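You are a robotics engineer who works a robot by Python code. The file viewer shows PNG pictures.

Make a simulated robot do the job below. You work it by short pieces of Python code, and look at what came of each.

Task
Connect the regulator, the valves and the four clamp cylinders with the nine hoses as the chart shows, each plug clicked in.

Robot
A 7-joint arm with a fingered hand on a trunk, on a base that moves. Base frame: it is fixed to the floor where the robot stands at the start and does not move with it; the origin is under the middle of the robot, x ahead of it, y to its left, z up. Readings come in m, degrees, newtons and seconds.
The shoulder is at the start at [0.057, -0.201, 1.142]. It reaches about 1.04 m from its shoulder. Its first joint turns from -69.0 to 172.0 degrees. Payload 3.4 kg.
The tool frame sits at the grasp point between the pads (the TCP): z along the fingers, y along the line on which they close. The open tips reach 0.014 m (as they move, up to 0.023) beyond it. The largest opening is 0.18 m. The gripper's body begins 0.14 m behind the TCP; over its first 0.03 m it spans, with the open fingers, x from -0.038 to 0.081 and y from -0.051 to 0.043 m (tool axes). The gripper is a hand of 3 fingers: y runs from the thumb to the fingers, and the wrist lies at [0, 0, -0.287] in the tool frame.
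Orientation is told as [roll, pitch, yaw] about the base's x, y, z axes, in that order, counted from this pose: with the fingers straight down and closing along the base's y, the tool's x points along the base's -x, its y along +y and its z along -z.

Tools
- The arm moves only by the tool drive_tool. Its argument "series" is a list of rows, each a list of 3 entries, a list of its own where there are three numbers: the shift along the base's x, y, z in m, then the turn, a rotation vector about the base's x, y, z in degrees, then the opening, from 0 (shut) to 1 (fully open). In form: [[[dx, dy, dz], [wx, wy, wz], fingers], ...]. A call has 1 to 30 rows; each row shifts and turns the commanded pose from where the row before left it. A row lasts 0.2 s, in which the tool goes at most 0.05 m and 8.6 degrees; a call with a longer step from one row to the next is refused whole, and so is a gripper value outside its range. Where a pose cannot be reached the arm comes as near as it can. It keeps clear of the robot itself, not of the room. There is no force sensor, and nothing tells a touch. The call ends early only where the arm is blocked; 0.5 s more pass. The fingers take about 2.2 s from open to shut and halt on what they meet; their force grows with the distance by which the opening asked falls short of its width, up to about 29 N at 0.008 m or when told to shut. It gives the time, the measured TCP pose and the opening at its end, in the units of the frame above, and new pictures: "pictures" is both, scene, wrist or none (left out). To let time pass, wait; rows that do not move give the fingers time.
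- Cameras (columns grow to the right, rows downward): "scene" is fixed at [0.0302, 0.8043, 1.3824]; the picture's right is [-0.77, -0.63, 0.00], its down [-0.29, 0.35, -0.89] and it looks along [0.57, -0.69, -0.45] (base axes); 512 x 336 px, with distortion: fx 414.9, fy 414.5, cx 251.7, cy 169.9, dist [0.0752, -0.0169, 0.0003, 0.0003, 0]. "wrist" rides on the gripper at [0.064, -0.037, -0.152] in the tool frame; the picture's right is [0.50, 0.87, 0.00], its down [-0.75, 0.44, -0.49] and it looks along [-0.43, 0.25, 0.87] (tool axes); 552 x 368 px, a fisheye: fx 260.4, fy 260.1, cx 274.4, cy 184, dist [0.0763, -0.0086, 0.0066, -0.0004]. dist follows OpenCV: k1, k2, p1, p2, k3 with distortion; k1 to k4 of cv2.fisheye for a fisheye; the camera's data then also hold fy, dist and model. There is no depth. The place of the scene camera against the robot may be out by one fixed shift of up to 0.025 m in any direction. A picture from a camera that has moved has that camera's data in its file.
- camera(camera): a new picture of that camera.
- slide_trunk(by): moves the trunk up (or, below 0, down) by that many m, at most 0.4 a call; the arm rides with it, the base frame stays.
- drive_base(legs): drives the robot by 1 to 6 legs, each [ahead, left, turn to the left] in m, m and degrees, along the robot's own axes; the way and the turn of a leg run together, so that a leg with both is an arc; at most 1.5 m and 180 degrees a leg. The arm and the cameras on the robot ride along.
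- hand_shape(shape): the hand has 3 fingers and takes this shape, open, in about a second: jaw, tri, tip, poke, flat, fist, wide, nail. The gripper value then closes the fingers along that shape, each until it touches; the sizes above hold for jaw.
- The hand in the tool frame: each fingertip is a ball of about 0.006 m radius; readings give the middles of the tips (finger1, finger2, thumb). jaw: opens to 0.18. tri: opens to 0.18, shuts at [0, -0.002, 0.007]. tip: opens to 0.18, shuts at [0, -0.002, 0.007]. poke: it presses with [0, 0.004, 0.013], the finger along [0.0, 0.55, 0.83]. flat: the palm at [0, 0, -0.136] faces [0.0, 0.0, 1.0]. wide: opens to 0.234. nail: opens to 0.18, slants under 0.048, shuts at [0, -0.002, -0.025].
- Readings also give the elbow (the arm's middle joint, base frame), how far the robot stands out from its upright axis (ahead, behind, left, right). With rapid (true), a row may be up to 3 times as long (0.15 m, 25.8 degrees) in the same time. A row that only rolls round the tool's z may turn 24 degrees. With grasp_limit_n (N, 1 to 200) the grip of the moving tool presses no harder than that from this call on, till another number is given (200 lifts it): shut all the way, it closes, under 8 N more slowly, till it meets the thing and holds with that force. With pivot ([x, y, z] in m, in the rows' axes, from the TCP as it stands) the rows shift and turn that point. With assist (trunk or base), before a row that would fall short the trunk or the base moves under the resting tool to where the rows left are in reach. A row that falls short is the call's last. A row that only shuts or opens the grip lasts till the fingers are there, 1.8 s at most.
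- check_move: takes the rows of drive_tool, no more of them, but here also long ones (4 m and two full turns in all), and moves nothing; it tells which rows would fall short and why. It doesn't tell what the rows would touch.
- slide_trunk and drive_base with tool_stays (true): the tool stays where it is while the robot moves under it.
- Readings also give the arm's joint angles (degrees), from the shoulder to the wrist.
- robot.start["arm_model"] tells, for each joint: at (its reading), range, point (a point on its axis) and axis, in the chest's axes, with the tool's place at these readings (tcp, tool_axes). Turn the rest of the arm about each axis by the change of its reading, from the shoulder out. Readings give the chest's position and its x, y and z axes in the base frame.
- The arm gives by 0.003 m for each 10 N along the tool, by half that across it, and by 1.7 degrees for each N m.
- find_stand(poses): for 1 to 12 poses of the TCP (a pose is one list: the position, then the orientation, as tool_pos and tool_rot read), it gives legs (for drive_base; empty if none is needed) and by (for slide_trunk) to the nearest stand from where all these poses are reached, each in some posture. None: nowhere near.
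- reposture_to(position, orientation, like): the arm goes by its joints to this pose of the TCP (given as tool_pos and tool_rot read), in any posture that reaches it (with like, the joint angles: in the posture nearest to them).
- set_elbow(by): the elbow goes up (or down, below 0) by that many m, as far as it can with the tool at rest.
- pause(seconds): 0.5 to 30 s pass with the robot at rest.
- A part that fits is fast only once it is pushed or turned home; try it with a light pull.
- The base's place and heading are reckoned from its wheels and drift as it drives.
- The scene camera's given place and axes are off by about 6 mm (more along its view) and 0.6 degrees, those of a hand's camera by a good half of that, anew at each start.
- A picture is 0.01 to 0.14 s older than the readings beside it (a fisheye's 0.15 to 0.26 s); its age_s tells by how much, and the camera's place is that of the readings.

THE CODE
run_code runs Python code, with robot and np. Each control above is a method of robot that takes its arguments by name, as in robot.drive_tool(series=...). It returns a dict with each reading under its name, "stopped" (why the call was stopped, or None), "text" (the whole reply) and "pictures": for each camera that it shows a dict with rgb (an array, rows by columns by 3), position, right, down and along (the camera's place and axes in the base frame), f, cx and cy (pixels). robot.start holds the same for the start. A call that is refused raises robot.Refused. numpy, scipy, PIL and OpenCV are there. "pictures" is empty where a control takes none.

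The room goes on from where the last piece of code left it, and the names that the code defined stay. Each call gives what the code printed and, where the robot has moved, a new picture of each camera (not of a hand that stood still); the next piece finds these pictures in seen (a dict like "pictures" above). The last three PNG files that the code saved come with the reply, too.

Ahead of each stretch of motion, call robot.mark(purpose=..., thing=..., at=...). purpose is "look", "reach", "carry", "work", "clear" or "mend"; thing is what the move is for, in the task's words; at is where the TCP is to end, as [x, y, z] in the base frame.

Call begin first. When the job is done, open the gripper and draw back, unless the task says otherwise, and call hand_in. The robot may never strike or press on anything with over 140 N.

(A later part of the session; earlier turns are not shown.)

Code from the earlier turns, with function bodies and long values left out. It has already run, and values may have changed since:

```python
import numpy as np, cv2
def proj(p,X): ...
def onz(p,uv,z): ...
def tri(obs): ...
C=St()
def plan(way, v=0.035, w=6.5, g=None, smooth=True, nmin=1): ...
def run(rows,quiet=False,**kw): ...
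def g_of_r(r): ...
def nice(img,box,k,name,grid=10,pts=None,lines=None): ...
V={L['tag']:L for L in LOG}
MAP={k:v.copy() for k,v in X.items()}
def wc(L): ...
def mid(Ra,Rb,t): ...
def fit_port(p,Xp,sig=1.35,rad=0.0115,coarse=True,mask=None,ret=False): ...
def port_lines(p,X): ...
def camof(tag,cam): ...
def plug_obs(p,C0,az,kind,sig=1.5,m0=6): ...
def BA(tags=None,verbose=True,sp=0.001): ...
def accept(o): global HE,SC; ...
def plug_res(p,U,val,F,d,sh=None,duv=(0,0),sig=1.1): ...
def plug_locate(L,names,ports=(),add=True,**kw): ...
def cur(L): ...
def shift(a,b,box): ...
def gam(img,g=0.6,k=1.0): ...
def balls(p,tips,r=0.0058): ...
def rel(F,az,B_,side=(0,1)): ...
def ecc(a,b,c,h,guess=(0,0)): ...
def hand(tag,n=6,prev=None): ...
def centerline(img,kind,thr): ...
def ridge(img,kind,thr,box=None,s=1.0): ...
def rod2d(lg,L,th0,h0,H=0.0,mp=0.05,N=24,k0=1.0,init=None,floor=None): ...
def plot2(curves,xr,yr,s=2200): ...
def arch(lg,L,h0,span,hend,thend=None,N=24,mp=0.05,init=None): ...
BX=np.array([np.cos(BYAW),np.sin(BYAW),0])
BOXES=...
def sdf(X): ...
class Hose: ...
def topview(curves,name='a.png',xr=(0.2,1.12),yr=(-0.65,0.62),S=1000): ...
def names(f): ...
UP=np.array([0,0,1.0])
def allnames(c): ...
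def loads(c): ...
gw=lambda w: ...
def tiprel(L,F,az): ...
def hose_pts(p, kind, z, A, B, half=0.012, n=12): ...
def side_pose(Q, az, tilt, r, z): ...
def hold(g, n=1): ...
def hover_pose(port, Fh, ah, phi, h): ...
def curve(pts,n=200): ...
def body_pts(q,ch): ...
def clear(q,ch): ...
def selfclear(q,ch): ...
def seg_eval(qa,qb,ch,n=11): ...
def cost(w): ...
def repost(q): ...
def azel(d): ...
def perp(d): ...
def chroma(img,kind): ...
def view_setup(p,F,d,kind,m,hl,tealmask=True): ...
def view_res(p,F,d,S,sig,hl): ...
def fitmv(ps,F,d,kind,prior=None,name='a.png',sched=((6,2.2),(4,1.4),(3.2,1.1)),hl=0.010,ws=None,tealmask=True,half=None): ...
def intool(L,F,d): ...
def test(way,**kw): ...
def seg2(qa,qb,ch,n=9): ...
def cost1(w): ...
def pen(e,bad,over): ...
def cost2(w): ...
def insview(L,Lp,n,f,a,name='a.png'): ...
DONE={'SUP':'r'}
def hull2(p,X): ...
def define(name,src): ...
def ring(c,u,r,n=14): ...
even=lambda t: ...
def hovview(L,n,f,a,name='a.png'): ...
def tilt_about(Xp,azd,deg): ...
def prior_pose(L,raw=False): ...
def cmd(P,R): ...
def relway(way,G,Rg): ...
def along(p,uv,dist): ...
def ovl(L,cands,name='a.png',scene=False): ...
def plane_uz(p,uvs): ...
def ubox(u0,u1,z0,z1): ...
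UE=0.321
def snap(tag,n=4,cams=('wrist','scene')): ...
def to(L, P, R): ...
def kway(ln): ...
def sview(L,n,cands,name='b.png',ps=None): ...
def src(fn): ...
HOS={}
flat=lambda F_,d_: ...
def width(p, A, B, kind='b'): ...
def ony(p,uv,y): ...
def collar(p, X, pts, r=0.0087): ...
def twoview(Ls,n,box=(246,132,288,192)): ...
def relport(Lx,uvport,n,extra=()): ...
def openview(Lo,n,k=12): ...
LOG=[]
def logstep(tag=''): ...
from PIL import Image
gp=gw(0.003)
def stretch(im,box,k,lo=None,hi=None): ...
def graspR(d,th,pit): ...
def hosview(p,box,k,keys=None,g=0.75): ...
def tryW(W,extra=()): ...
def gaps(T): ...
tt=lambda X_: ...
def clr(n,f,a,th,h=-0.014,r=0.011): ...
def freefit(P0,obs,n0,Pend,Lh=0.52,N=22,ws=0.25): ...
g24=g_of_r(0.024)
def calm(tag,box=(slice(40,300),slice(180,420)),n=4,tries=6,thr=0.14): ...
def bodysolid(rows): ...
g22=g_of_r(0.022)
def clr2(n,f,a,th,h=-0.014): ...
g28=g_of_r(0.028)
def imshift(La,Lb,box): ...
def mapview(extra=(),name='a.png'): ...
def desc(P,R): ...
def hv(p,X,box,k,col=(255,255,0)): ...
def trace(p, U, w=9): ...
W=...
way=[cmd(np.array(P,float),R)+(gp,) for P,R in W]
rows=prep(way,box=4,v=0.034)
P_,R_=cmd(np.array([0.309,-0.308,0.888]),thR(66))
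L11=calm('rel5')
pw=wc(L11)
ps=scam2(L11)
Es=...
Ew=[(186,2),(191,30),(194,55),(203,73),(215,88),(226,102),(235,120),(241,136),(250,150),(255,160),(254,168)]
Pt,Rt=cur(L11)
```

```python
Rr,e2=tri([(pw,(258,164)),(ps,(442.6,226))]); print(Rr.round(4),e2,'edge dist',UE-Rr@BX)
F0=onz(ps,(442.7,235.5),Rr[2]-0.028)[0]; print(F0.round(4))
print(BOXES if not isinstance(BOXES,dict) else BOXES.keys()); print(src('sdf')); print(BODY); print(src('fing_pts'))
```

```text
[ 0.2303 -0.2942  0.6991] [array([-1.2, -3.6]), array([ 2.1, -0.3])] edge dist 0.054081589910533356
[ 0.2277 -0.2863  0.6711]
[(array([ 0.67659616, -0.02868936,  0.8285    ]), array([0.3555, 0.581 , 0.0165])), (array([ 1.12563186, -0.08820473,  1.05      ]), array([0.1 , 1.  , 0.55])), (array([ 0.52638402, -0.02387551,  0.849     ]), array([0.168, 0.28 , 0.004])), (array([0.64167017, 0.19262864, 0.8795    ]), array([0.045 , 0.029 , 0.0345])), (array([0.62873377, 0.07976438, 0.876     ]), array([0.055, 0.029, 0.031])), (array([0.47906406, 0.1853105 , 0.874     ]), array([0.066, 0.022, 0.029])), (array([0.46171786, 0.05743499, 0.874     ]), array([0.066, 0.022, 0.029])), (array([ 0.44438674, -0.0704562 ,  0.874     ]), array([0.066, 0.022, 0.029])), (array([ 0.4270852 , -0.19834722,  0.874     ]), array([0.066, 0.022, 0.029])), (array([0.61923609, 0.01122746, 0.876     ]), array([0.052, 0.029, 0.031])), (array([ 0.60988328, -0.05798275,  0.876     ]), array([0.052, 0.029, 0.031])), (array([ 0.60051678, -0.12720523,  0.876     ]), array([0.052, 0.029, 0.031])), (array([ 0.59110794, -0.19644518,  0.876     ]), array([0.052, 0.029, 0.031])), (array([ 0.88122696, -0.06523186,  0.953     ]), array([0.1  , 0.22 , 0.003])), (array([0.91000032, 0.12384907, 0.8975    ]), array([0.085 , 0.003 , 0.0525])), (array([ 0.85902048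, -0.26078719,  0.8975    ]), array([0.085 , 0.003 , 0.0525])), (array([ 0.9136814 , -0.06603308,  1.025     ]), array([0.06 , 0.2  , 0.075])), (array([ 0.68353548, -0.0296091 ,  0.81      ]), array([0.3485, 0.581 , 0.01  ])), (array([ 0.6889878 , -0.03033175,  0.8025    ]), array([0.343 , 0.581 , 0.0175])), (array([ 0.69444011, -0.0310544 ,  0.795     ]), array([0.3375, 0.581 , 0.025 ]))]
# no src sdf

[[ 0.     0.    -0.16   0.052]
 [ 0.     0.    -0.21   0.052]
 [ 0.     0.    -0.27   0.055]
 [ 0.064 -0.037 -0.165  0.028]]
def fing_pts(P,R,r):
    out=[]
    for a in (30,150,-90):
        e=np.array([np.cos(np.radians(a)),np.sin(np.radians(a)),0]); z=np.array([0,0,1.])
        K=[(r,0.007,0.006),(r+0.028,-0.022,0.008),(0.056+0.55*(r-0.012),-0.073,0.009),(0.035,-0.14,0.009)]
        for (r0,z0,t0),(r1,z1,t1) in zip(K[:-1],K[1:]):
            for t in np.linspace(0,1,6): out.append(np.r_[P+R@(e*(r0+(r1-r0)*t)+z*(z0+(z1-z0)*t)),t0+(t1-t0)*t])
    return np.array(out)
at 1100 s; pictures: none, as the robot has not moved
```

```python
M=match3(pw,Ew,ps,Es)[:,:3]
low=np.array([onz(ps,uv,z)[0] for uv,z in (((438,183),0.815),((441,196),0.78),((443,210),0.742))]); print(low.round(3))
HOS['B']=np.vstack([[0.50,-0.235,0.985],M,[(0.268,-0.296,0.818),(0.249,-0.296,0.783),(0.236,-0.295,0.744)],Rr])
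print(proj(ps,HOS['B'][-4:]).round(1))
d=np.array([-0.06,0.0,-1]); d/=np.linalg.norm(d); F=Rr+d*0.029
for pit in (14,18,22,26):
    Rg=graspR(d,173,pit); Pg=encl_pose(F,d,Rg,0.0145)
    W=[((0.275,-0.296,0.89),thR(72)),((0.228,-0.293,0.875),thR(128)),(Pg-Rg[:,2]*0.11,graspR(d,170,pit-4)),(Pg-Rg[:,2]*0.045,Rg),(Pg,Rg)]
    way=[cmd(np.array(P,float),R)+(g,) for (P,R),g in zip(W,(g28,g28,g24,g22,g_of_r(0.018)))]
    print('pit',pit,Pg.round(3)); rows=prep(way,box=3,v=0.03); print(bodysolid(rows))
```

```text
[[ 0.275 -0.305  0.815]
 [ 0.259 -0.304  0.78 ]
 [ 0.245 -0.3    0.742]]
[[439.6 184.1]
 [444.3 197.4]
 [446.1 211.3]
 [444.7 225.7]]
pit 14 [ 0.228 -0.294  0.691]
20 every row is in reach
fingertips at the last pose, as now bent (base frame): [[0.243, -0.278, 0.684], [0.237, -0.328, 0.684], [0.199, -0.298, 0.675]]
hose  [-1  3 14 20 20 19 19 19 21 24 25 24 23 23 24 20 13  9  8 10 11]
solid [22 23 30 30 29 27 25 24 25 26 25 22 20 23 31 37 38 36 38 41 42]
body  [ 75  75  72  62  53  48  46  50  57  69  83 100 109 103  97  86  71  50  33  23  20]
[129 130 132 136 133 130 129 130 134 138 138 129 118 108  98  85  68  49  38  33  32]
pit 18 [ 0.228 -0.294  0.691]
20 every row is in reach
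fingertips at the last pose, as now bent (base frame): [[0.243, -0.278, 0.685], [0.237, -0.328, 0.685], [0.2, -0.298, 0.673]]
hose  [-1  3 14 20 20 19 19 19 21 24 25 26 25 27 28 24 17  9  7  9 11]
solid [22 23 30 30 29 27 25 24 25 26 26 24 23 29 40 45 47 44 45 48 49]
body  [ 75  75  72  62  53  48  46  50  58  69  85 105 114 111 107  97  81  60  42  32  29]
[129 130 132 136 133 130 129 130 134 139 138 130 121 113 106  94  79  61  50  44  43]
pit 22 [ 0.227 -0.294  0.691]
20 every row is in reach
fingertips at the last pose, as now bent (base frame): [[0.243, -0.278, 0.686], [0.237, -0.328, 0.686], [0.2, -0.298, 0.672]]
hose  [-1  3 14 20 20 19 19 19 21 24 26 27 28 31 33 29 20 10  7  9 11]
solid [22 23 30 30 29 27 25 24 25 26 27 26 27 36 48 53 55 53 51 54 55]
body  [ 75  75  72  61  53  47  46  50  58  71  88 111 119 119 117 108  92  69  52  41  37]
[129 130 132 136 133 130 129 131 134 139 139 131 124 119 114 105  91  73  62  56  54]
pit 26 [ 0.227 -0.294  0.691]
20 every row is in reach
fingertips at the last pose, as now bent (base frame): [[0.242, -0.278, 0.687], [0.236, -0.328, 0.687], [0.201, -0.298, 0.67]]
hose  [-1  3 14 20 20 19 19 19 21 25 27 29 31 35 37 34 24 12  7  8 10]
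solid [22 23 30 30 29 27 25 24 25 27 27 28 31 42 56 62 63 61 58 60 61]
body  [ 75  75  72  61  53  47  46  50  59  72  92 117 124 126 126 118 101  79  60  49  45]
[129 130 132 136 133 130 129 131 135 140 139 132 127 124 123 116 103  85  73  67  65]
at 1100 s; pictures: scene, wrist
```

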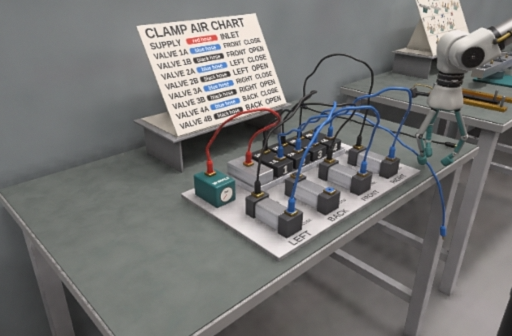

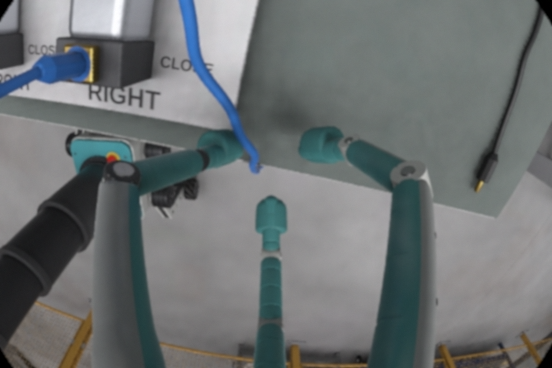

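```python
Rg=graspR(d,173,17); Pg=encl_pose(F+[0.003,0,0],d,Rg,0.0145)
W=[((0.275,-0.296,0.89),thR(72)),((0.230,-0.293,0.875),thR(128)),(Pg-Rg[:,2]*0.115,graspR(d,168,14)),(Pg-Rg[:,2]*0.058+[0.005,0,0],Rg)]
way=[cmd(np.array(P,float),R)+(g,) for (P,R),g in zip(W,(g28,g28,g28,g24))]
rows=prep(way,box=3,v=0.03)
robot.mark(purpose='reach',thing='blue hose plug for BACK CLOSE',at=way[-1][0].round(3).tolist())
run(rows); print(spiral())
L=calm('b4h2'); pw=wc(L); ps=scam2(L)
Image.fromarray(np.hstack([nice(gam(pw['rgb'],0.8,1.1),(235,115,315,205),9,None,10),nice(gam(ps['rgb'],0.8,1.15),(405,170,485,260),9,None,10)])).save('a.png')
```

```text
18 every row is in reach
fingertips at the last pose, as now bent (base frame): [[0.237, -0.276, 0.741], [0.231, -0.326, 0.741], [0.194, -0.296, 0.73]]
hose  [-1  3 14 20 20 19 18 18 20 23 24 24 24 26 26 21 15 10  9]
solid [22 23 30 30 29 27 25 24 24 25 24 22 21 25 34 38 38 37 36]
body  [ 75  75  72  62  53  47  46  49  56  68  84 103 114 111 106  93  78  67  63]
t 1104.7 stopped None pos [0.2199, -0.3, 0.7444] rot [13.8, -0.5, -97.0] w 0.0363 | err mm [-2.  -2.4 -1.7] deg [-0.11 -0.2  -0.08]
   q [16.1, 86.5, -92.0, 109.7, 0.9, -25.8, 95.7] elbow [0.005, -0.3934, 1.3438] tip r [24.8 23.8 24.3] z [6.3 6.3 7.2]
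tips r [24.8 23.8 24.3] az off [ 1.  0. -0.]
calm 0 0.02
cap shift [-1.24 -1.09] rms 0.22
at 1105 s; pictures: scene, wrist, a.png
```

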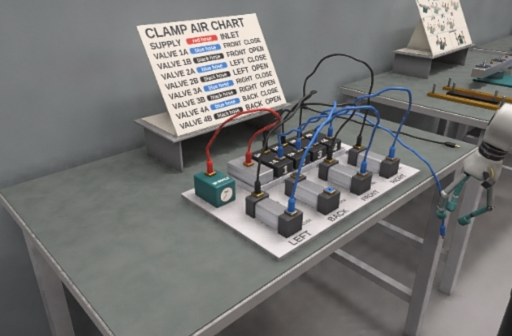

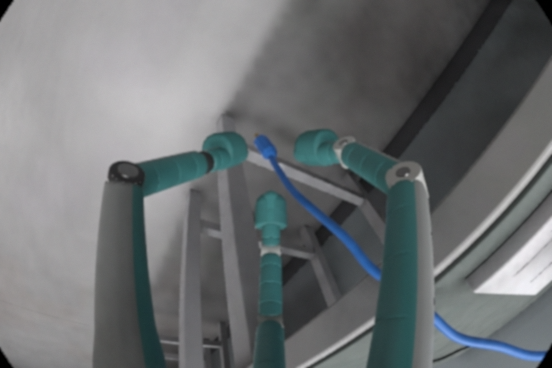

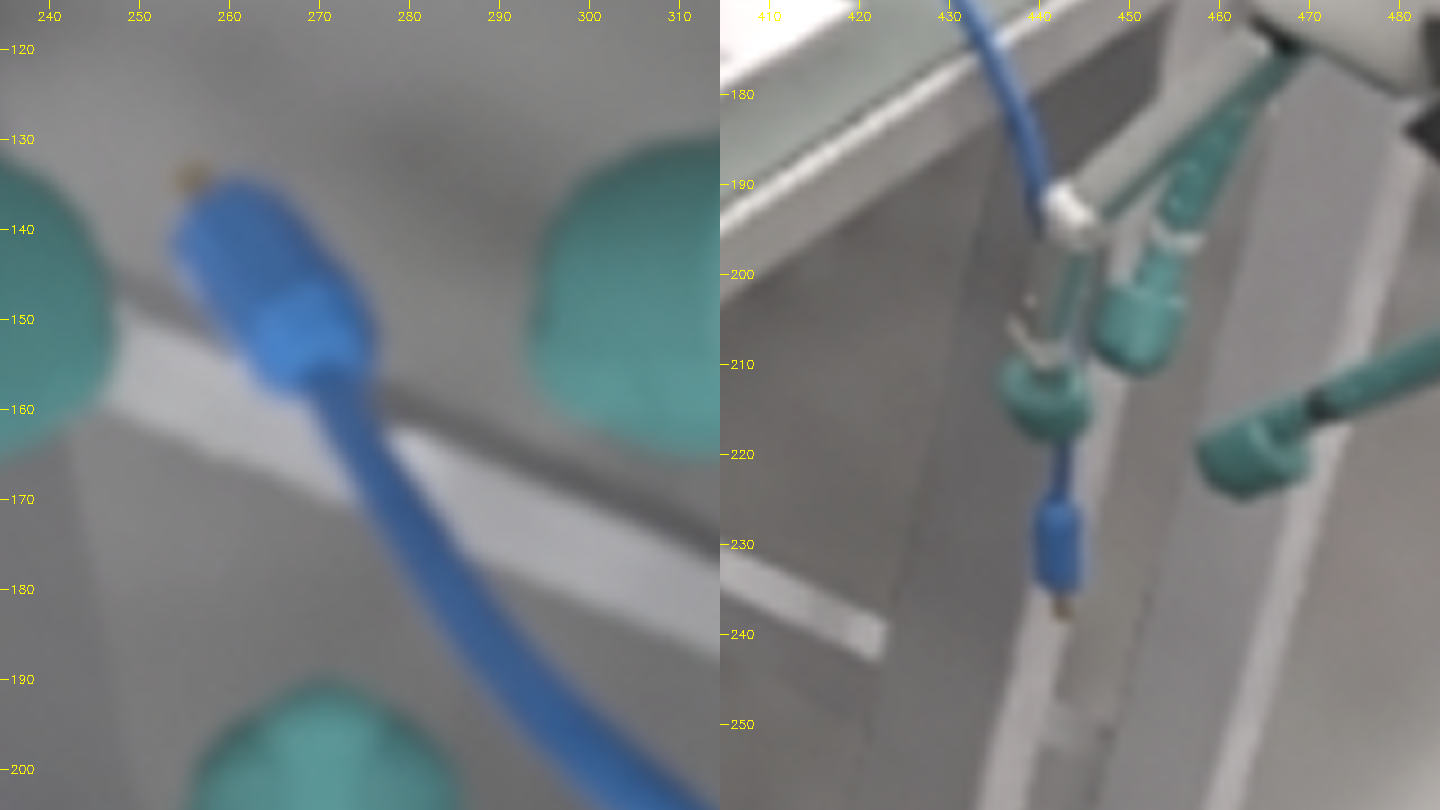

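```python
F0,e1=tri([(pw,(259.5,140)),(ps,(442.4,235))]); Rr,e2=tri([(pw,(270,156)),(ps,(442.2,225))]); print(F0.round(4),e1,Rr.round(4),e2,np.linalg.norm(F0-Rr))
F,d=fit2([pw,ps],F0,F0-Rr,'b',off=[0.02,0.6],ws=[1,0.6])
M=match3(pw,[(276,169),(285,183),(297,196),(320,216),(345,238),(370,268)],ps,[(442.3,225),(442.8,218),(442,205),(440,193),(437,180),(433,171),(427,162)]); print(M.round(4))
HOS['B']=np.vstack([F-d*0.029,M[:,:3],(0.2868,-0.2962,0.845),(0.33,-0.288,0.885)])
Rg=graspR(d,173,17); Pg=encl_pose(F,d,Rg,0.0145); print(Pg.round(4),azel(Rg[:,2]))
way=[to(L,Pg-Rg[:,2]*0.025,Rg)+(g_of_r(0.021),),to(L,Pg,Rg)+(g_of_r(0.018),)]
rows=prep(way,box=2,v=0.02); print(bodysolid(rows))
```

```text
[ 0.2332 -0.3094  0.656 ] [array([-1.7, -0.9]), array([-0.6, -0.4])] [ 0.2387 -0.3084  0.6878] [array([-0.7, -0.4]), array([-0.2, -0.2])] 0.03229273010864767
F [ 0.2339 -0.3075  0.663 ] az,el [-175.8  -78.2] sd [0.7 0.8 1.8] [1.3 1.5] rad/off [0.09 0.   0.   0.03 0.31 0.4 ] cost 11
[[ 0.2408 -0.3089  0.7087  0.0387]
 [ 0.2453 -0.3101  0.7256  0.0907]
 [ 0.2494 -0.3078  0.7438  0.0867]
 [ 0.2558 -0.3019  0.7706  0.1017]
 [ 0.2627 -0.2977  0.7936  0.0891]
 [ 0.2723 -0.2993  0.815   0.0208]]
[ 0.2363 -0.3069  0.6837] (np.float64(-30.29708385626408), np.float64(-84.13969205967602))
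6 every row is in reach
fingertips at the last pose, as now bent (base frame): [[0.25, -0.294, 0.675], [0.245, -0.336, 0.677], [0.212, -0.31, 0.673]]
hose  [ 7  5  1  3  6  8 10]
solid [36 34 27 22 20 23 24]
body  [62 57 43 24 10  3  1]
[62 57 42 22  9  6  6]
at 1105 s; pictures: scene, wrist, a.png
```

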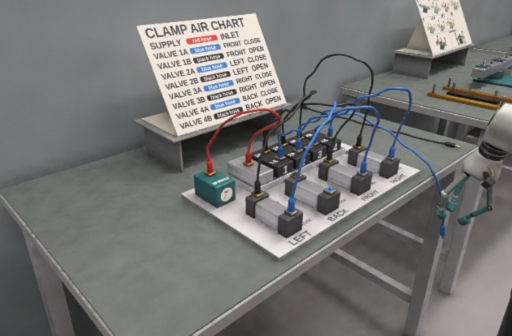

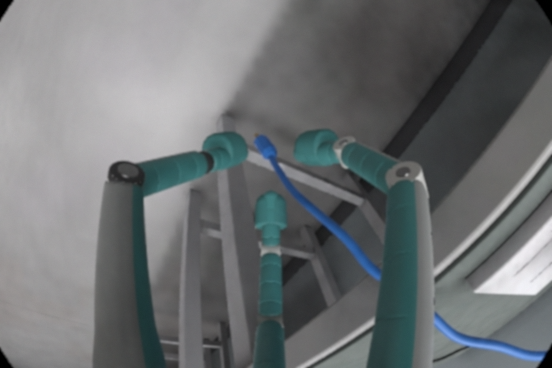

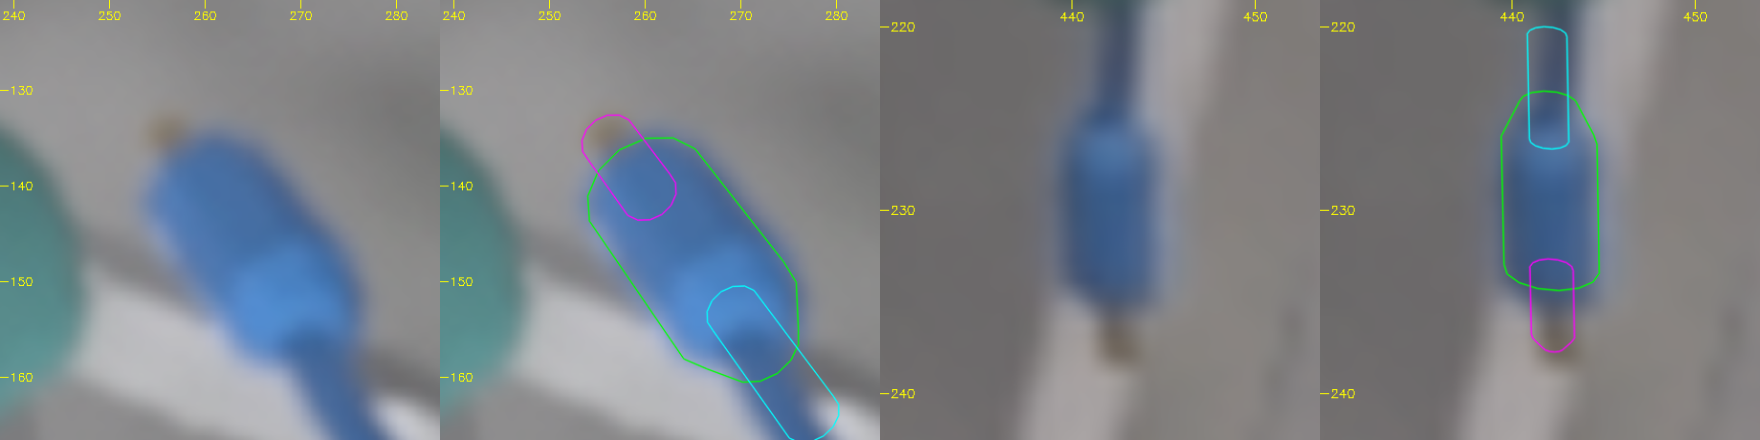

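```python
Fq=F+d*0.002; Rg=graspR(d,173,23); Pg=encl_pose(Fq,d,Rg,0.0145); print(Pg.round(4),azel(Rg[:,2]))
way=[to(L,Pg-d*0.025,Rg)+(g_of_r(0.022),),to(L,Pg,Rg)+(g_of_r(0.018),)]
rows=prep(way,box=2,v=0.02); print(bodysolid(rows))
robot.mark(purpose='reach',thing='blue hose plug for BACK CLOSE',at=way[-1][0].round(3).tolist())
run(rows); print(spiral())
L2=calm('b4g2'); pw2=wc(L2); ps2=scam2(L2)
F2,d2=fit2([pw2,ps2],Fq,d,'b',off=[0.02,0.6],ws=[1,0.6]); intool(L2,F2,d2)
```

```text
[ 0.2353 -0.3069  0.6816] (np.float64(-18.392668026280127), np.float64(-78.38707079577333))
6 every row is in reach
fingertips at the last pose, as now bent (base frame): [[0.249, -0.294, 0.675], [0.244, -0.336, 0.676], [0.212, -0.311, 0.668]]
hose  [ 7  5  0  5  9  9 10]
solid [36 34 28 23 27 34 37]
body  [62 58 46 30 20 16 15]
[62 57 45 30 21 22 23]
t 1106.2 stopped None pos [0.2345, -0.3121, 0.681] rot [11.3, -2.4, -97.1] w 0.0242 | err mm [-1.8 -1.  -0.7] deg [-0.17 -0.08 -0.18]
   q [20.6, 77.2, -95.7, 98.6, 9.8, -25.5, 88.4] elbow [0.0245, -0.3776, 1.2844] tip r [18.8 18.  18.5] z [7.3 6.9 7.7]
tips r [18.8 18.  18.5] az off [-1. -2.  1.]
calm 1 0.02
cap shift [-1.01 -0.75] rms 0.23
F [ 0.2327 -0.3035  0.6577] az,el [179.5 -76.4] sd [0.5 0.7 1.3] [1.1 1.1] rad/off [ 0.08  0.   -0.    0.02  0.27  0.08] cost 22
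in tool: s 16.6 off [ 2.6 -0.6] alpha 24.8 dir -88
at 1110 s; pictures: scene, wrist, a.png
```

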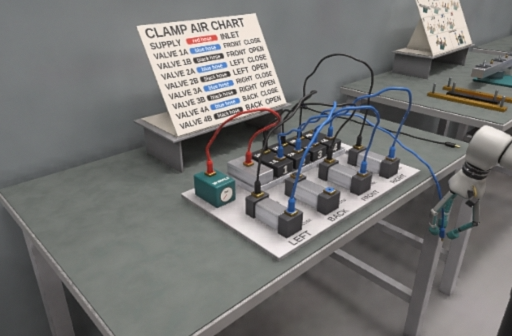

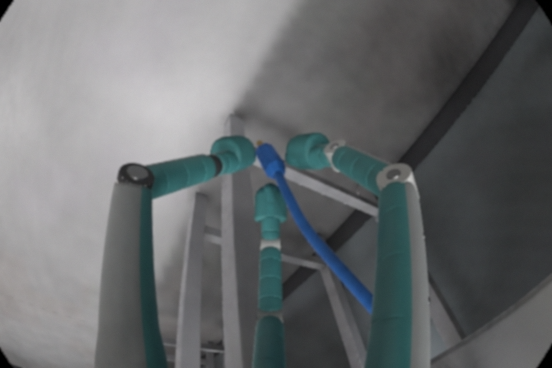

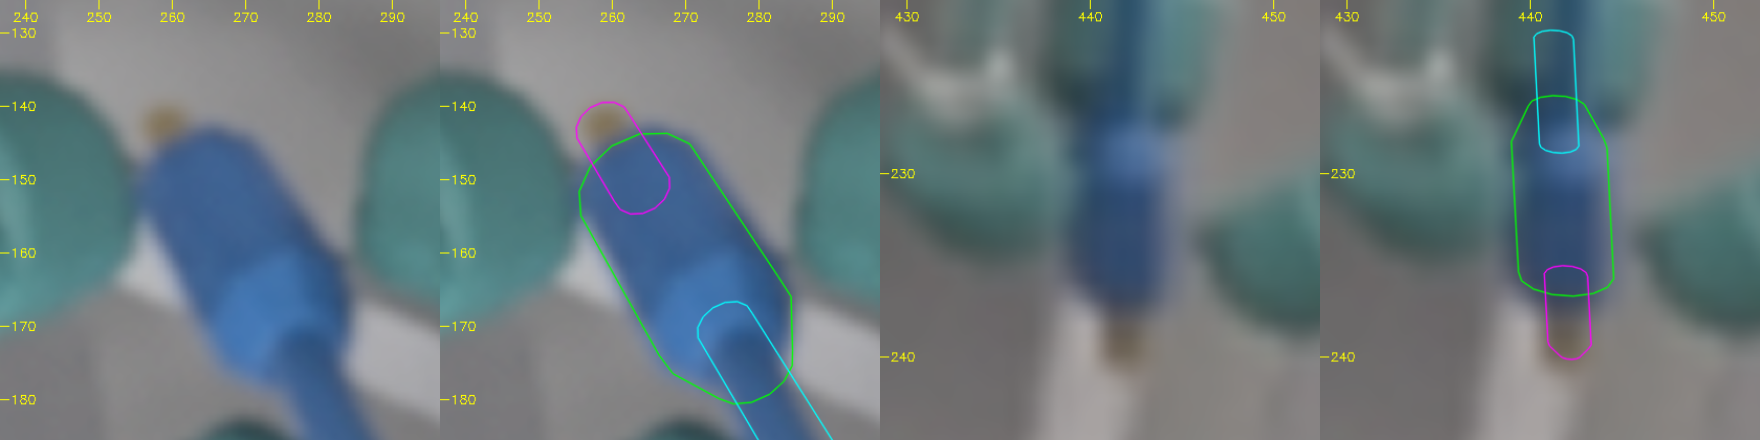

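```python
L3=light(L2,F2,d2,s=0.0122,pit=20)
ps3=scam2(L3); F3,d3=fit2([wc(L3),ps3],F2,d2,'b',off=[0.02,0.6],ws=[1,0.6],name='b.png'); intool(L3,F3,d3)
```

```text
shift [-0.9  3.1 -5.2]
t 1110.1 stopped None pos [0.2335, -0.3091, 0.675] rot [11.3, -2.4, -97.0] w 0.0242 | err mm [-1.9 -1.1 -1.5] deg [-0.17 -0.08 -0.08]
   q [20.0, 76.3, -95.4, 97.8, 8.9, -25.6, 89.1] elbow [0.0279, -0.3786, 1.2783] tip r [18.8 18.3 18.5] z [7.3 6.7 7.7]
t 1111.5 stopped None pos [0.2333, -0.3091, 0.675] rot [11.3, -2.4, -97.0] w 0.0154 | err mm [-2.1 -1.1 -1.5] deg [-0.17 -0.08 -0.08]
   q [20.0, 76.3, -95.4, 97.8, 8.9, -25.6, 89.2] elbow [0.0279, -0.3786, 1.2783] tip r [13.3 12.7 11.6] z [7.5 6.7 5.6]
tips r [13.3 12.7 11.6] az off [ 2.  4. -2.]
cap shift [-1.35 -0.62] rms 0.23
F [ 0.2315 -0.3     0.6629] az,el [170.  -78.9] sd [0.6 0.8 1.3] [1.5 1.6] rad/off [ 0.03  0.    0.    0.   -0.    0.23] cost 11
in tool: s 5.9 off [ 3.  -3.4] alpha 22.5 dir -82
at 1112 s; pictures: scene, wrist, a.png, b.png
```

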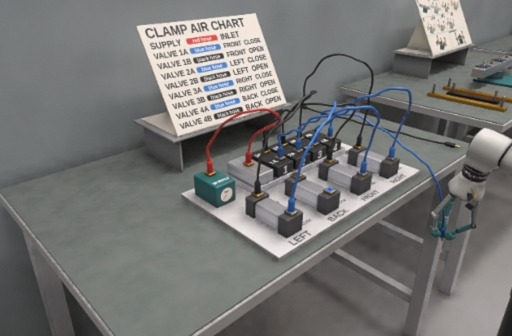

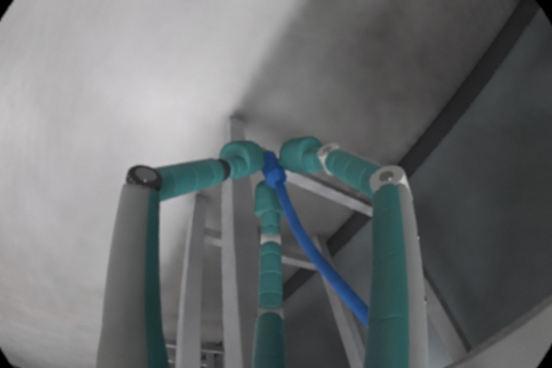

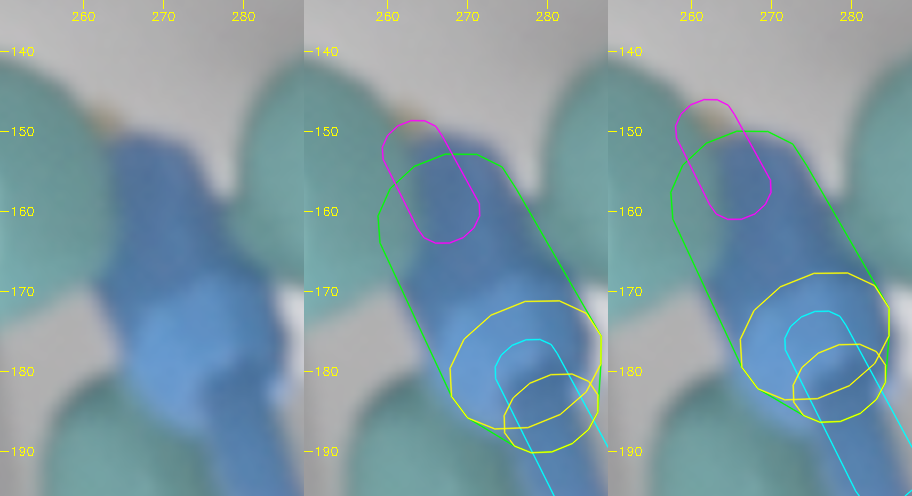

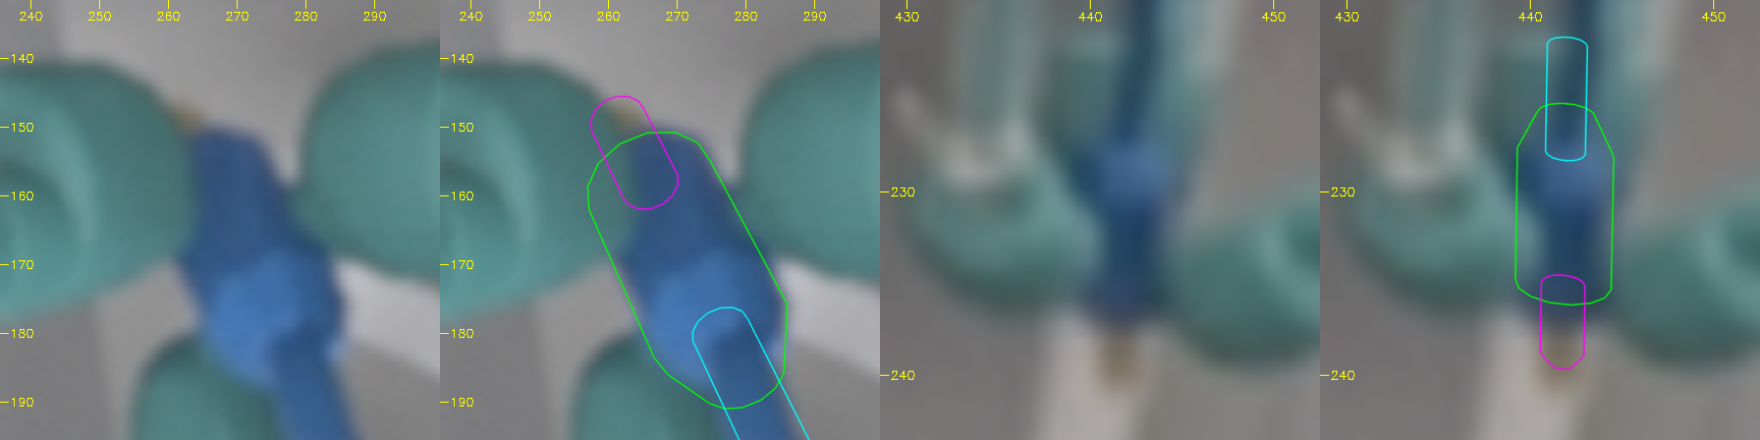

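```python
f,a=edgefit(L3,[(261.3,170),(263.5,176),(266.5,183),(271,186.5),(285.6,176),(283.5,169),(285.5,182),(268,150.2),(273,152),(276.5,157)],end=(278.3,183.2),tip=(261,146.8),stip=(441.5,240.8),ps=ps3,x0=(13,20,0))
ovl2(L3,[(f,a)],k=10,g=0.6)
for th in range(90,200,10): print(th,clr('BC',f,a,th),clr2('BC',f,a,th))
```

```text
s 12.8 pitch 20.1 yaw 1.6 off [ 0.1 -0.5] f [ 0.7 -3.7 18.9] res [ 0.1 -0.8  0.2  0.  -0.1  0.4  0.9  1.4  1.1  0.8  1.3  1.3  0.8  0.3  0.5  0.7  0.9 -0.  -0.3 -1.7 -0.9]
90 {'H1': (24, 'f1'), 'H2': (-3, 'th')} {'H1': (8, 0), 'H2': (-50, 0)}
100 {'H1': (30, 'f1'), 'H2': (3, 'th')} {'H1': (10, 0), 'H2': (-49, 0)}
110 {'H1': (36, 'f1'), 'H2': (14, 'f1')} {'H1': (11, 0), 'H2': (-39, 0)}
120 {'H1': (40, 'f2'), 'H2': (7, 'f1')} {'H1': (11, 0), 'H2': (-30, 0)}
130 {'H1': (37, 'f2'), 'H2': (3, 'f1')} {'H1': (11, 0), 'H2': (-21, 0)}
140 {'H1': (34, 'f2'), 'H2': (3, 'f1')} {'H1': (9, 0), 'H2': (-13, 0)}
150 {'H1': (31, 'f2'), 'H2': (8, 'f1')} {'H1': (6, 0), 'H2': (-6, 0)}
160 {'H1': (28, 'f2'), 'H2': (14, 'f1')} {'H1': (2, 0), 'H2': (0, 0)}
170 {'H1': (26, 'f2'), 'H2': (21, 'f1')} {'H1': (-3, 0), 'H2': (5, 0)}
180 {'H1': (25, 'f2'), 'H2': (28, 'f1')} {'H1': (-9, 0), 'H2': (9, 0)}
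190 {'H1': (26, 'f2'), 'H2': (34, 'f1')} {'H1': (-15, 0), 'H2': (11, 0)}
at 1112 s; pictures: a.png
```

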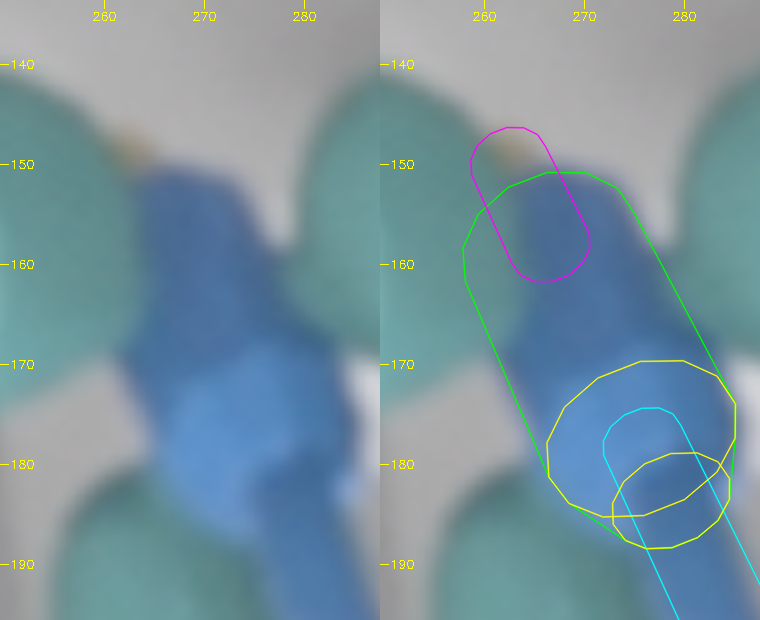

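```python
for k,v in DONE.items():
    if isinstance(v,dict) and 'f' in v:
        f_,a_=v['f'],v['a']; c=v['L']['tips'].mean(0); print(k,'s %.1f pitch %.1f dir %.0f'%((f_-c)@a_*1e3,np.degrees(np.arccos(a_[2])),np.degrees(np.arctan2(a_[1],a_[0]))),'th %.0f'%azel(-cur(v['L'])[1][:,1])[0])
    else: print(k,v if not isinstance(v,dict) else list(v.keys()))
c=L3['tips'].mean(0); print((f-c)@a)
```

```text
SUP r
INL r
1A b
FC b
1B k
FO k
2A b
LC b
2B k
LO k
3A b
RC b
3B k
RO k
4A b
0.012953068817752995
at 1112 s; pictures: none, as the robot has not moved
```

```python
ks=[k for k in V if k.startswith('hov')]; print(ks)
ims=[]
for k in ks[-7:]:
    Lk=V[k]; Pt,Rt=cur(Lk); print(k,'lean %.0f'%(90+azel(Rt[:,2])[1]),'th %.0f'%azel(-Rt[:,1])[0],Pt.round(3))
    ims.append(nice(gam(Lk['wrist']['rgb'],0.55,1.3),(250,138,294,198),5,None,10))
ims.append(nice(gam(L3['wrist']['rgb'],0.55,1.3),(250,138,294,198),5,None,10))
Image.fromarray(np.hstack(ims)).save('a.png')
LP=[l for l in LOG if l['tag']=='inP']
for l in LP[-12:]:
    Pt,Rt=cur(l); print(Pt.round(4),'lean %.0f'%(90+azel(Rt[:,2])[1]),'th %.0f'%azel(-Rt[:,1])[0],'tips z',(Pt+l['tips']@Rt.T)[:,2].round(4))
```

```text
['hovFO', 'hov2A', 'hovLC', 'hov2B', 'hovLO', 'hov3A', 'hovRC', 'hov3B', 'hovRO']
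hovLC lean 15 th 124 [0.429 0.193 0.975]
hov2B lean 13 th 58 [ 0.647 -0.075  0.971]
hovLO lean 15 th 112 [0.529 0.182 0.968]
hov3A lean 15 th 40 [ 0.581 -0.138  0.972]
hovRC lean 18 th -164 [ 0.376 -0.191  0.971]
hov3B lean 14 th 58 [ 0.634 -0.147  0.972]
hovRO lean 17 th -122 [ 0.475 -0.209  0.97 ]
[ 0.6481 -0.0739  0.9306] lean 12 th 58 tips z [0.9253 0.9269 0.9226]
[0.5315 0.1825 0.9253] lean 11 th 114 tips z [0.9192 0.9209 0.9187]
[ 0.5857 -0.1362  0.9309] lean 17 th 39 tips z [0.9269 0.9262 0.9244]
[ 0.3746 -0.1939  0.9286] lean 12 th -164 tips z [0.9241 0.9232 0.9225]
[ 0.6308 -0.1449  0.9317] lean 17 th 59 tips z [0.9258 0.9286 0.9238]
[ 0.4768 -0.2105  0.9253] lean 13 th -122 tips z [0.9196 0.9216 0.919 ]
[ 0.5731 -0.2056  0.9288] lean 11 th 34 tips z [0.9246 0.9233 0.9229]
at 1112 s; pictures: a.png
```

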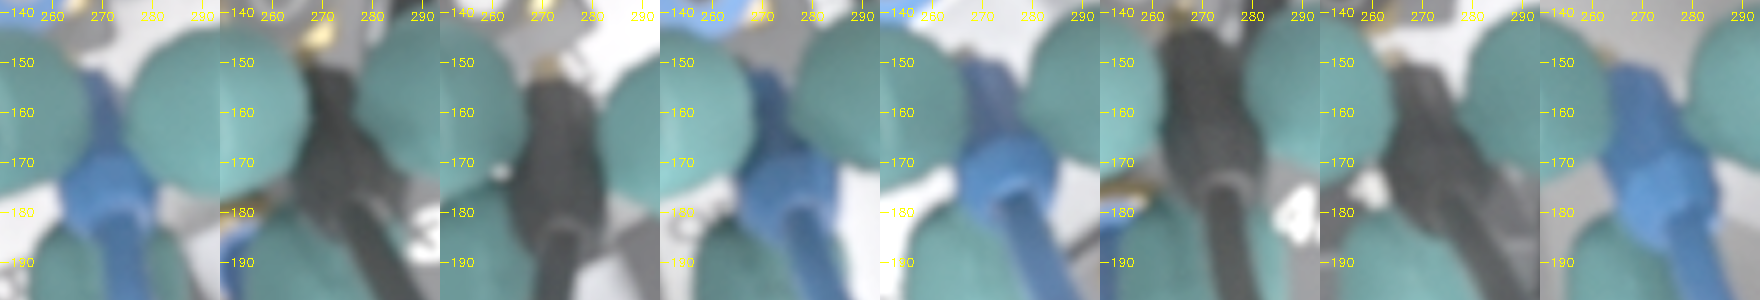

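```python
Pt,Rt=cur(L3); dd=Rt@a; z0=C.p.copy()
robot.mark(purpose='mend',thing='blue hose plug for BACK CLOSE: grip a little higher',at=(C.cp-dd*0.0028).round(3).tolist())
run(hold(g_of_r(0.0165),1)+[[(-dd*0.0028).tolist(),[0,0,0],g_of_r(0.0165)]]+hold(g_of_r(0.0165),1),grasp_limit_n=14); print(((C.p-z0)*1e3).round(1),(C.p-z0)@dd*1e3)
L3=light(pit=20); ps3=scam2(L3)
Image.fromarray(np.hstack([nice(gam(wc(L3)['rgb'],0.55,1.3),(250,138,294,198),13,None,5),nice(gam(ps3['rgb'],0.6,1.3),(428,218,456,244),30,None,5)])).save('b.png')
```

```text
t 1112.9 stopped None pos [0.2333, -0.3086, 0.6762] rot [11.3, -2.4, -97.0] w 0.0192 | err mm [-2.5 -0.6 -3.1] deg [-0.17 -0.08 -0.08]
   q [20.1, 76.6, -95.4, 98.3, 9.1, -25.7, 89.0] elbow [0.0281, -0.3771, 1.2814] tip r [16.3 16.7 16.5] z [6.3 8.3 6.9]
[0.  0.5 1.2] -1.1820466561832348
t 1114.2 stopped None pos [0.2332, -0.3081, 0.6789] rot [11.3, -2.4, -97.1] w 0.0153 | err mm [-2.6 -0.1 -0.4] deg [-0.17 -0.08 -0.18]
   q [20.3, 76.7, -95.4, 98.4, 9.4, -25.9, 88.8] elbow [0.0269, -0.3756, 1.2821] tip r [12.3 13.4 12.3] z [5.5 6.8 6.9]
tips r [12.3 13.4 12.3] az off [-2.  3.  0.]
cap shift [-1.24 -0.39] rms 0.22
at 1114 s; pictures: scene, wrist, a.png, b.png
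```

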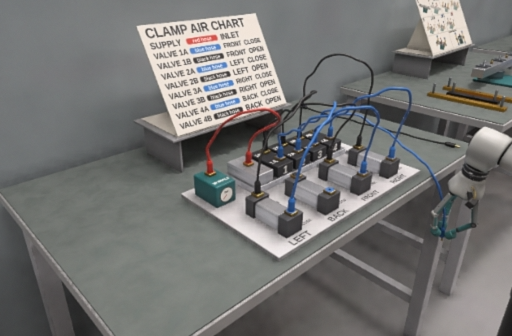

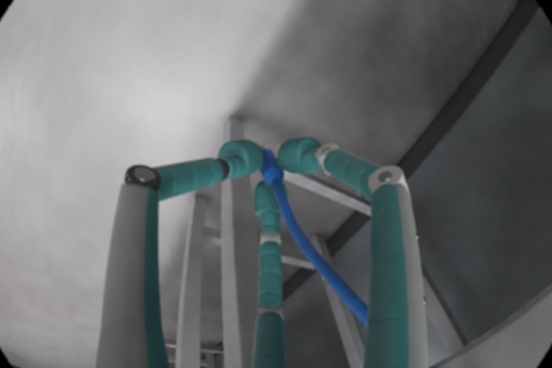

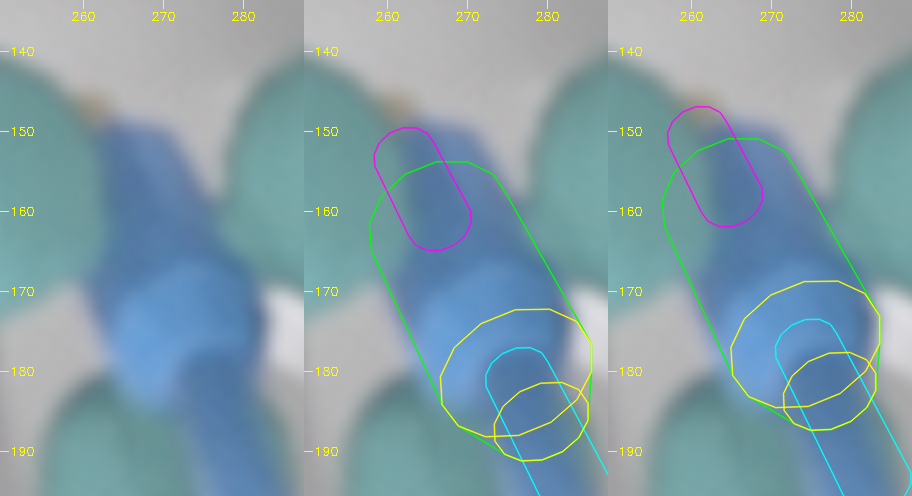

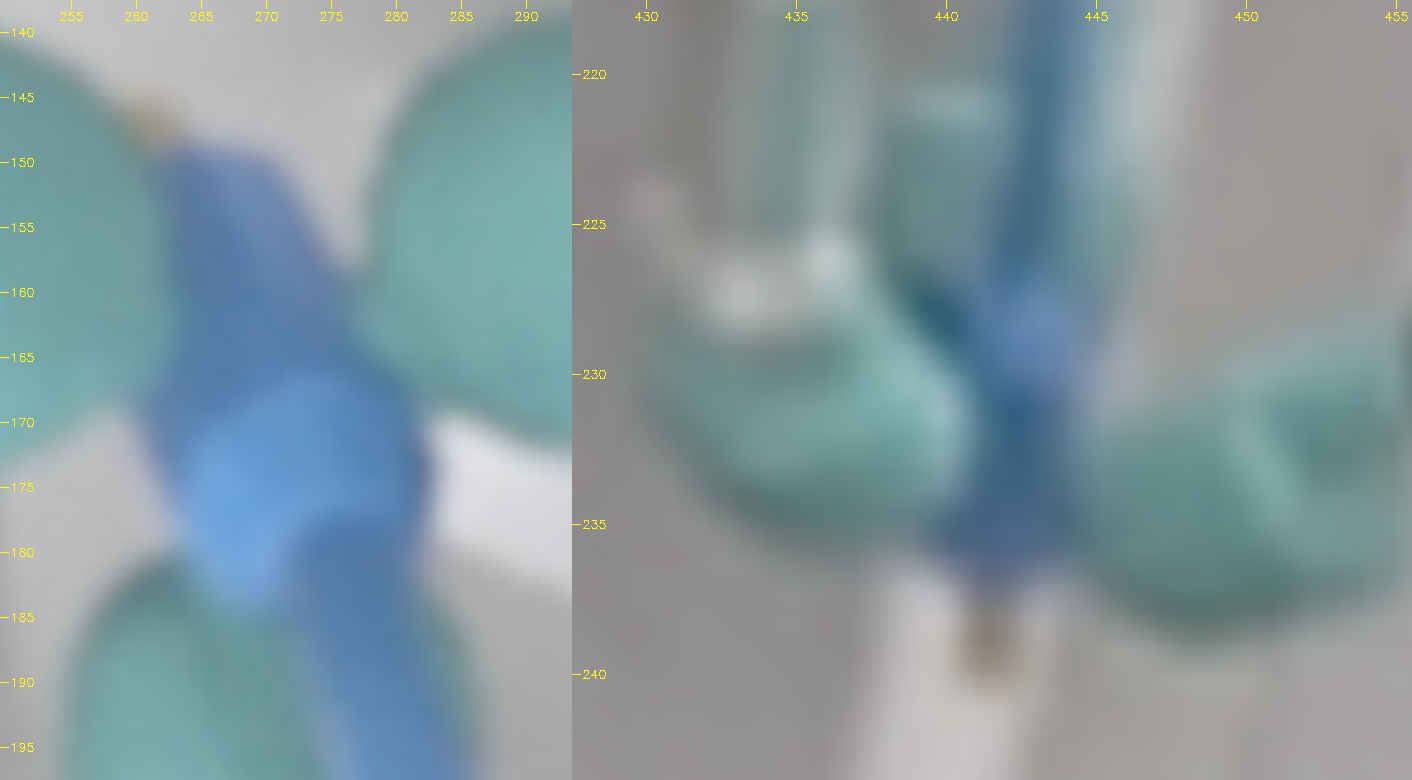

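```python
f,a=edgefit(L3,[(259.8,169),(261.5,175),(264.5,181.5),(268.5,184.7),(283,174),(281.5,168),(282.3,179),(266,148.6),(271,150.5),(274.5,156)],end=(276,180.3),tip=(260,144.8),stip=(441.4,240.5),ps=ps3,x0=(15,20,0))
print([(f-t)@a*1e3 for t in L3['tips']])
HOS.pop('B',None)
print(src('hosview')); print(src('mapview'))
for k,v in HOS.items(): print(k,len(v),np.linalg.norm(np.diff(v,axis=0),axis=1).sum().round(3))
print({k:np.round(v,4).tolist() for k,v in MAP.items()})
```

```text
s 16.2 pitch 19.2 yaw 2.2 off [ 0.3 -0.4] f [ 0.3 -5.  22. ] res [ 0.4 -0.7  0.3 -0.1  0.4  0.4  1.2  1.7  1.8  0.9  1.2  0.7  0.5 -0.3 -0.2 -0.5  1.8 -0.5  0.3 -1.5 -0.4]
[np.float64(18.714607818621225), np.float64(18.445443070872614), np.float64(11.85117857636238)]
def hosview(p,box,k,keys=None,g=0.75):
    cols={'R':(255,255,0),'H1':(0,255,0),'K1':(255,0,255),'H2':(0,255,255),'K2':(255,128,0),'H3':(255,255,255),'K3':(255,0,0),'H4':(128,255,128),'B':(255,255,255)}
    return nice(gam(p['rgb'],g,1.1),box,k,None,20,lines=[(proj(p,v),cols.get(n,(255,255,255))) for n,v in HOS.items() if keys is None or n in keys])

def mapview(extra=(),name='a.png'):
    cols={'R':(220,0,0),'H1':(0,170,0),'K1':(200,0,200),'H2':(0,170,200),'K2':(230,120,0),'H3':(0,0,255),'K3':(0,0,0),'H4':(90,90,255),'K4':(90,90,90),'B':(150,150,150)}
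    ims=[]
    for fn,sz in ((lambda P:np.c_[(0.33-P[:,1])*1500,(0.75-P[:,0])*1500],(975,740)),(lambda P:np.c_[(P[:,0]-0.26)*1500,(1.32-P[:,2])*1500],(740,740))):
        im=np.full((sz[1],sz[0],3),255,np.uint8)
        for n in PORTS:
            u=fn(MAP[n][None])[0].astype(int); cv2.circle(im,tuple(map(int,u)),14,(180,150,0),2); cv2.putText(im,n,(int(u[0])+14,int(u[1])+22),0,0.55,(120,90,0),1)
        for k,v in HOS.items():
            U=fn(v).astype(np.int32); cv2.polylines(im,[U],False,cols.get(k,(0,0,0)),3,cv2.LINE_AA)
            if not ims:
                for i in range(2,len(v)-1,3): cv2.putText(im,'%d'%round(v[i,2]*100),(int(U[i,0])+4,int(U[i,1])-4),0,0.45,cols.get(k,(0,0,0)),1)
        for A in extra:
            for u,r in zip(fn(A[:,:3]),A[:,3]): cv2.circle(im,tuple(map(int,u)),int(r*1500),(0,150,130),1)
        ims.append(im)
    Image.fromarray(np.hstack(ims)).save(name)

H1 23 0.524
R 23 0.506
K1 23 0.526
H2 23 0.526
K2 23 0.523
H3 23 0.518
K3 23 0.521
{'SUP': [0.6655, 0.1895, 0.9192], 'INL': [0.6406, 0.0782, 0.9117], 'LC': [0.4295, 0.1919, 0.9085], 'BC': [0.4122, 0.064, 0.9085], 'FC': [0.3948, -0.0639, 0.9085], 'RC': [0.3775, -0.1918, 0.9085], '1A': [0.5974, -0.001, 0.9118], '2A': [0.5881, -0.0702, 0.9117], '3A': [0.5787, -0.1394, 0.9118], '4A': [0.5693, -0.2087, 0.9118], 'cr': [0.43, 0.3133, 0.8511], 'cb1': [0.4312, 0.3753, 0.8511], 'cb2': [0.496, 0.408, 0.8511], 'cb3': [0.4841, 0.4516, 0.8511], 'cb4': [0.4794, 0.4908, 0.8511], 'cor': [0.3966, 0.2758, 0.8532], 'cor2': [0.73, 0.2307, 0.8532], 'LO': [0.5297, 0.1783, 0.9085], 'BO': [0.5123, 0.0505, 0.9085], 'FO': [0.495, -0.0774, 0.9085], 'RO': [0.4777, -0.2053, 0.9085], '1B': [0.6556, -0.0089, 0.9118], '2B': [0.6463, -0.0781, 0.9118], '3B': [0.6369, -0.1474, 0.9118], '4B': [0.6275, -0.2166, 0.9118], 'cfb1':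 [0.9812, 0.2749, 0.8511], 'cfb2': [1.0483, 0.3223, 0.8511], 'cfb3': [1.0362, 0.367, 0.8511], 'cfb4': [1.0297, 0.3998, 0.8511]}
at 1114 s; pictures: none, as the robot has not moved
```

```python
from scipy.optimize import minimize
from scipy.spatial import cKDTree
NS=26; LS=0.52/NS
def resamp(v,N=NS):
    s=np.r_[0,np.cumsum(np.linalg.norm(np.diff(v,axis=0),axis=1))]; return np.c_[[np.interp(np.linspace(0,s[-1],N+1),s,v[:,i]) for i in range(3)]].T
SUB=4; Wsub=np.zeros((NS*SUB+1,NS+1))
for i in range(NS*SUB+1):
    j=min(i//SUB,NS-1); t=i/SUB-j; Wsub[i,j]=1-t; Wsub[i,j+1]=t
def rod_e(X,T0,T1,l0,Lg):
    # X (h,N+1,3); T0,T1 tangents at both ends; EI=1
    D=np.diff(X,axis=1); l=np.linalg.norm(D,axis=2); T=D/l[...,None]; ks=4e5
    Te=np.concatenate([T0[:,None],T,T1[:,None]],1); B=np.diff(Te,axis=1); wb=np.ones(NS+1); wb[[0,-1]]=2
    E=0.5*((B*B).sum(2)*wb).sum()/LS+0.5*ks*((l-l0[:,None])**2).sum()/LS*0.02+X[...,2].sum()*LS/Lg**3
    Bw=B*wb[None,:,None]/LS; gT=Bw[:,:-1]-Bw[:,1:]; gD=(gT-T*(gT*T).sum(2,keepdims=True))/l[...,None]+ks/LS*0.02*(l-l0[:,None])[...,None]*T
    G=np.zeros_like(X); G[:,1:]+=gD; G[:,:-1]-=gD; G[...,2]+=LS/Lg**3
    return E,G
def con_e(X,S,kc=4e4,dd=0.009):
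    h=len(X); P=np.einsum('ij,hjk->hik',Wsub,X).reshape(-1,3); idx=np.repeat(np.arange(h),NS*SUB+1); G=np.zeros_like(P); E=0.
    pr=cKDTree(P).query_pairs(dd,output_type='ndarray'); pr=pr[(idx[pr[:,0]]!=idx[pr[:,1]])|(np.abs(pr[:,0]-pr[:,1])>8)]
    if len(pr):
        v=P[pr[:,0]]-P[pr[:,1]]; r=np.linalg.norm(v,axis=1); e=dd-r; E+=0.5*kc*(e*e).sum(); g=-kc*(e/r)[:,None]*v; np.add.at(G,pr[:,0],g); np.add.at(G,pr[:,1],-g)
    if S is not None:
        v=P[:,None]-S[None,:,:3]; r=np.linalg.norm(v,axis=2); e=np.maximum(S[:,3]+0.003-r,0); e[-6:]=0; E+=0.5*kc*(e*e).sum(); G+=-kc*((e/r)[...,None]*v).sum(1)
    e=np.maximum(0.848-P[:,2],0); u=np.maximum(P@BX-UE+0.003,0); m=np.minimum(e,u); E+=0.5*kc*(m*m).sum(); G[:,2]-=kc*m*(e<=u); G+=kc*(m*(e>u))[:,None]*BX
    return E,np.einsum('ij,hik->hjk',Wsub,G.reshape(h,-1,3))
def relax(X,T0,T1,l0,Lg,S=None,pre=None,prox=30.,it=60):
    X0=X.copy()
    def fun(x):
        Y=X0.copy(); Y[:,1:-1]=x.reshape(len(X),-1,3)*1e-3; E,G=rod_e(Y,T0,T1,l0,Lg); e,g=con_e(Y,S); E+=e; G=G+g
        if pre is not None: E-=(pre*(Y-X0)).sum(); G=G-pre
        E+=0.5*prox*((Y-X0)**2).sum(); G=G+prox*(Y-X0); fun.G=G; return E,G[:,1:-1].ravel()*1e-3
    r=minimize(fun,X[:,1:-1].ravel()*1e3,jac=True,method='L-BFGS-B',options=dict(maxiter=it,gtol=1e-7,ftol=1e-14)); fun(r.x); Y=X0.copy(); Y[:,1:-1]=r.x.reshape(len(X),-1,3)*1e-3; return Y,fun.G
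Pt,Rt=cur(L3); Fp,dp=Pt+Rt@f,Rt@a
B0=np.array([MAP['4A']+UP*0.029,(0.56,-0.212,0.975),(0.50,-0.235,0.985),(0.40,-0.2685,0.934),(0.354,-0.281,0.901),(0.316,-0.294,0.873),(0.287,-0.296,0.848),(0.2627,-0.2977,0.7936),(0.2494,-0.305,0.744),Fp-dp*0.029])
print(np.linalg.norm(np.diff(B0,axis=0),axis=1).sum())
import time; t0=time.time()
for Lg in (0.08,0.11,0.15):
    Y,G=relax(resamp(B0)[None],UP[None],dp[None],np.array([LS]),Lg,prox=0,it=3000); print(Lg,Y[0,[2,4,6,8,10,12,14,16,18,20,22]][:,[0,2]].round(3).tolist())
print(time.time()-t0)
```

```text
0.5341454661322752
0.08 [[0.547, 0.97], [0.508, 0.969], [0.473, 0.949], [0.441, 0.924], [0.408, 0.901], [0.373, 0.882], [0.338, 0.867], [0.305, 0.851], [0.278, 0.827], [0.261, 0.795], [0.25, 0.761]]
0.11 [[0.551, 0.974], [0.513, 0.984], [0.474, 0.975], [0.438, 0.958], [0.404, 0.937], [0.371, 0.915], [0.339, 0.892], [0.309, 0.866], [0.284, 0.836], [0.266, 0.801], [0.253, 0.764]]
0.15 [[0.551, 0.975], [0.514, 0.987], [0.475, 0.981], [0.438, 0.966], [0.404, 0.946], [0.371, 0.924], [0.339, 0.899], [0.31, 0.871], [0.286, 0.84], [0.268, 0.804], [0.255, 0.765]]
1.1689014434814453
at 1114 s; pictures: none, as the robot has not moved
```

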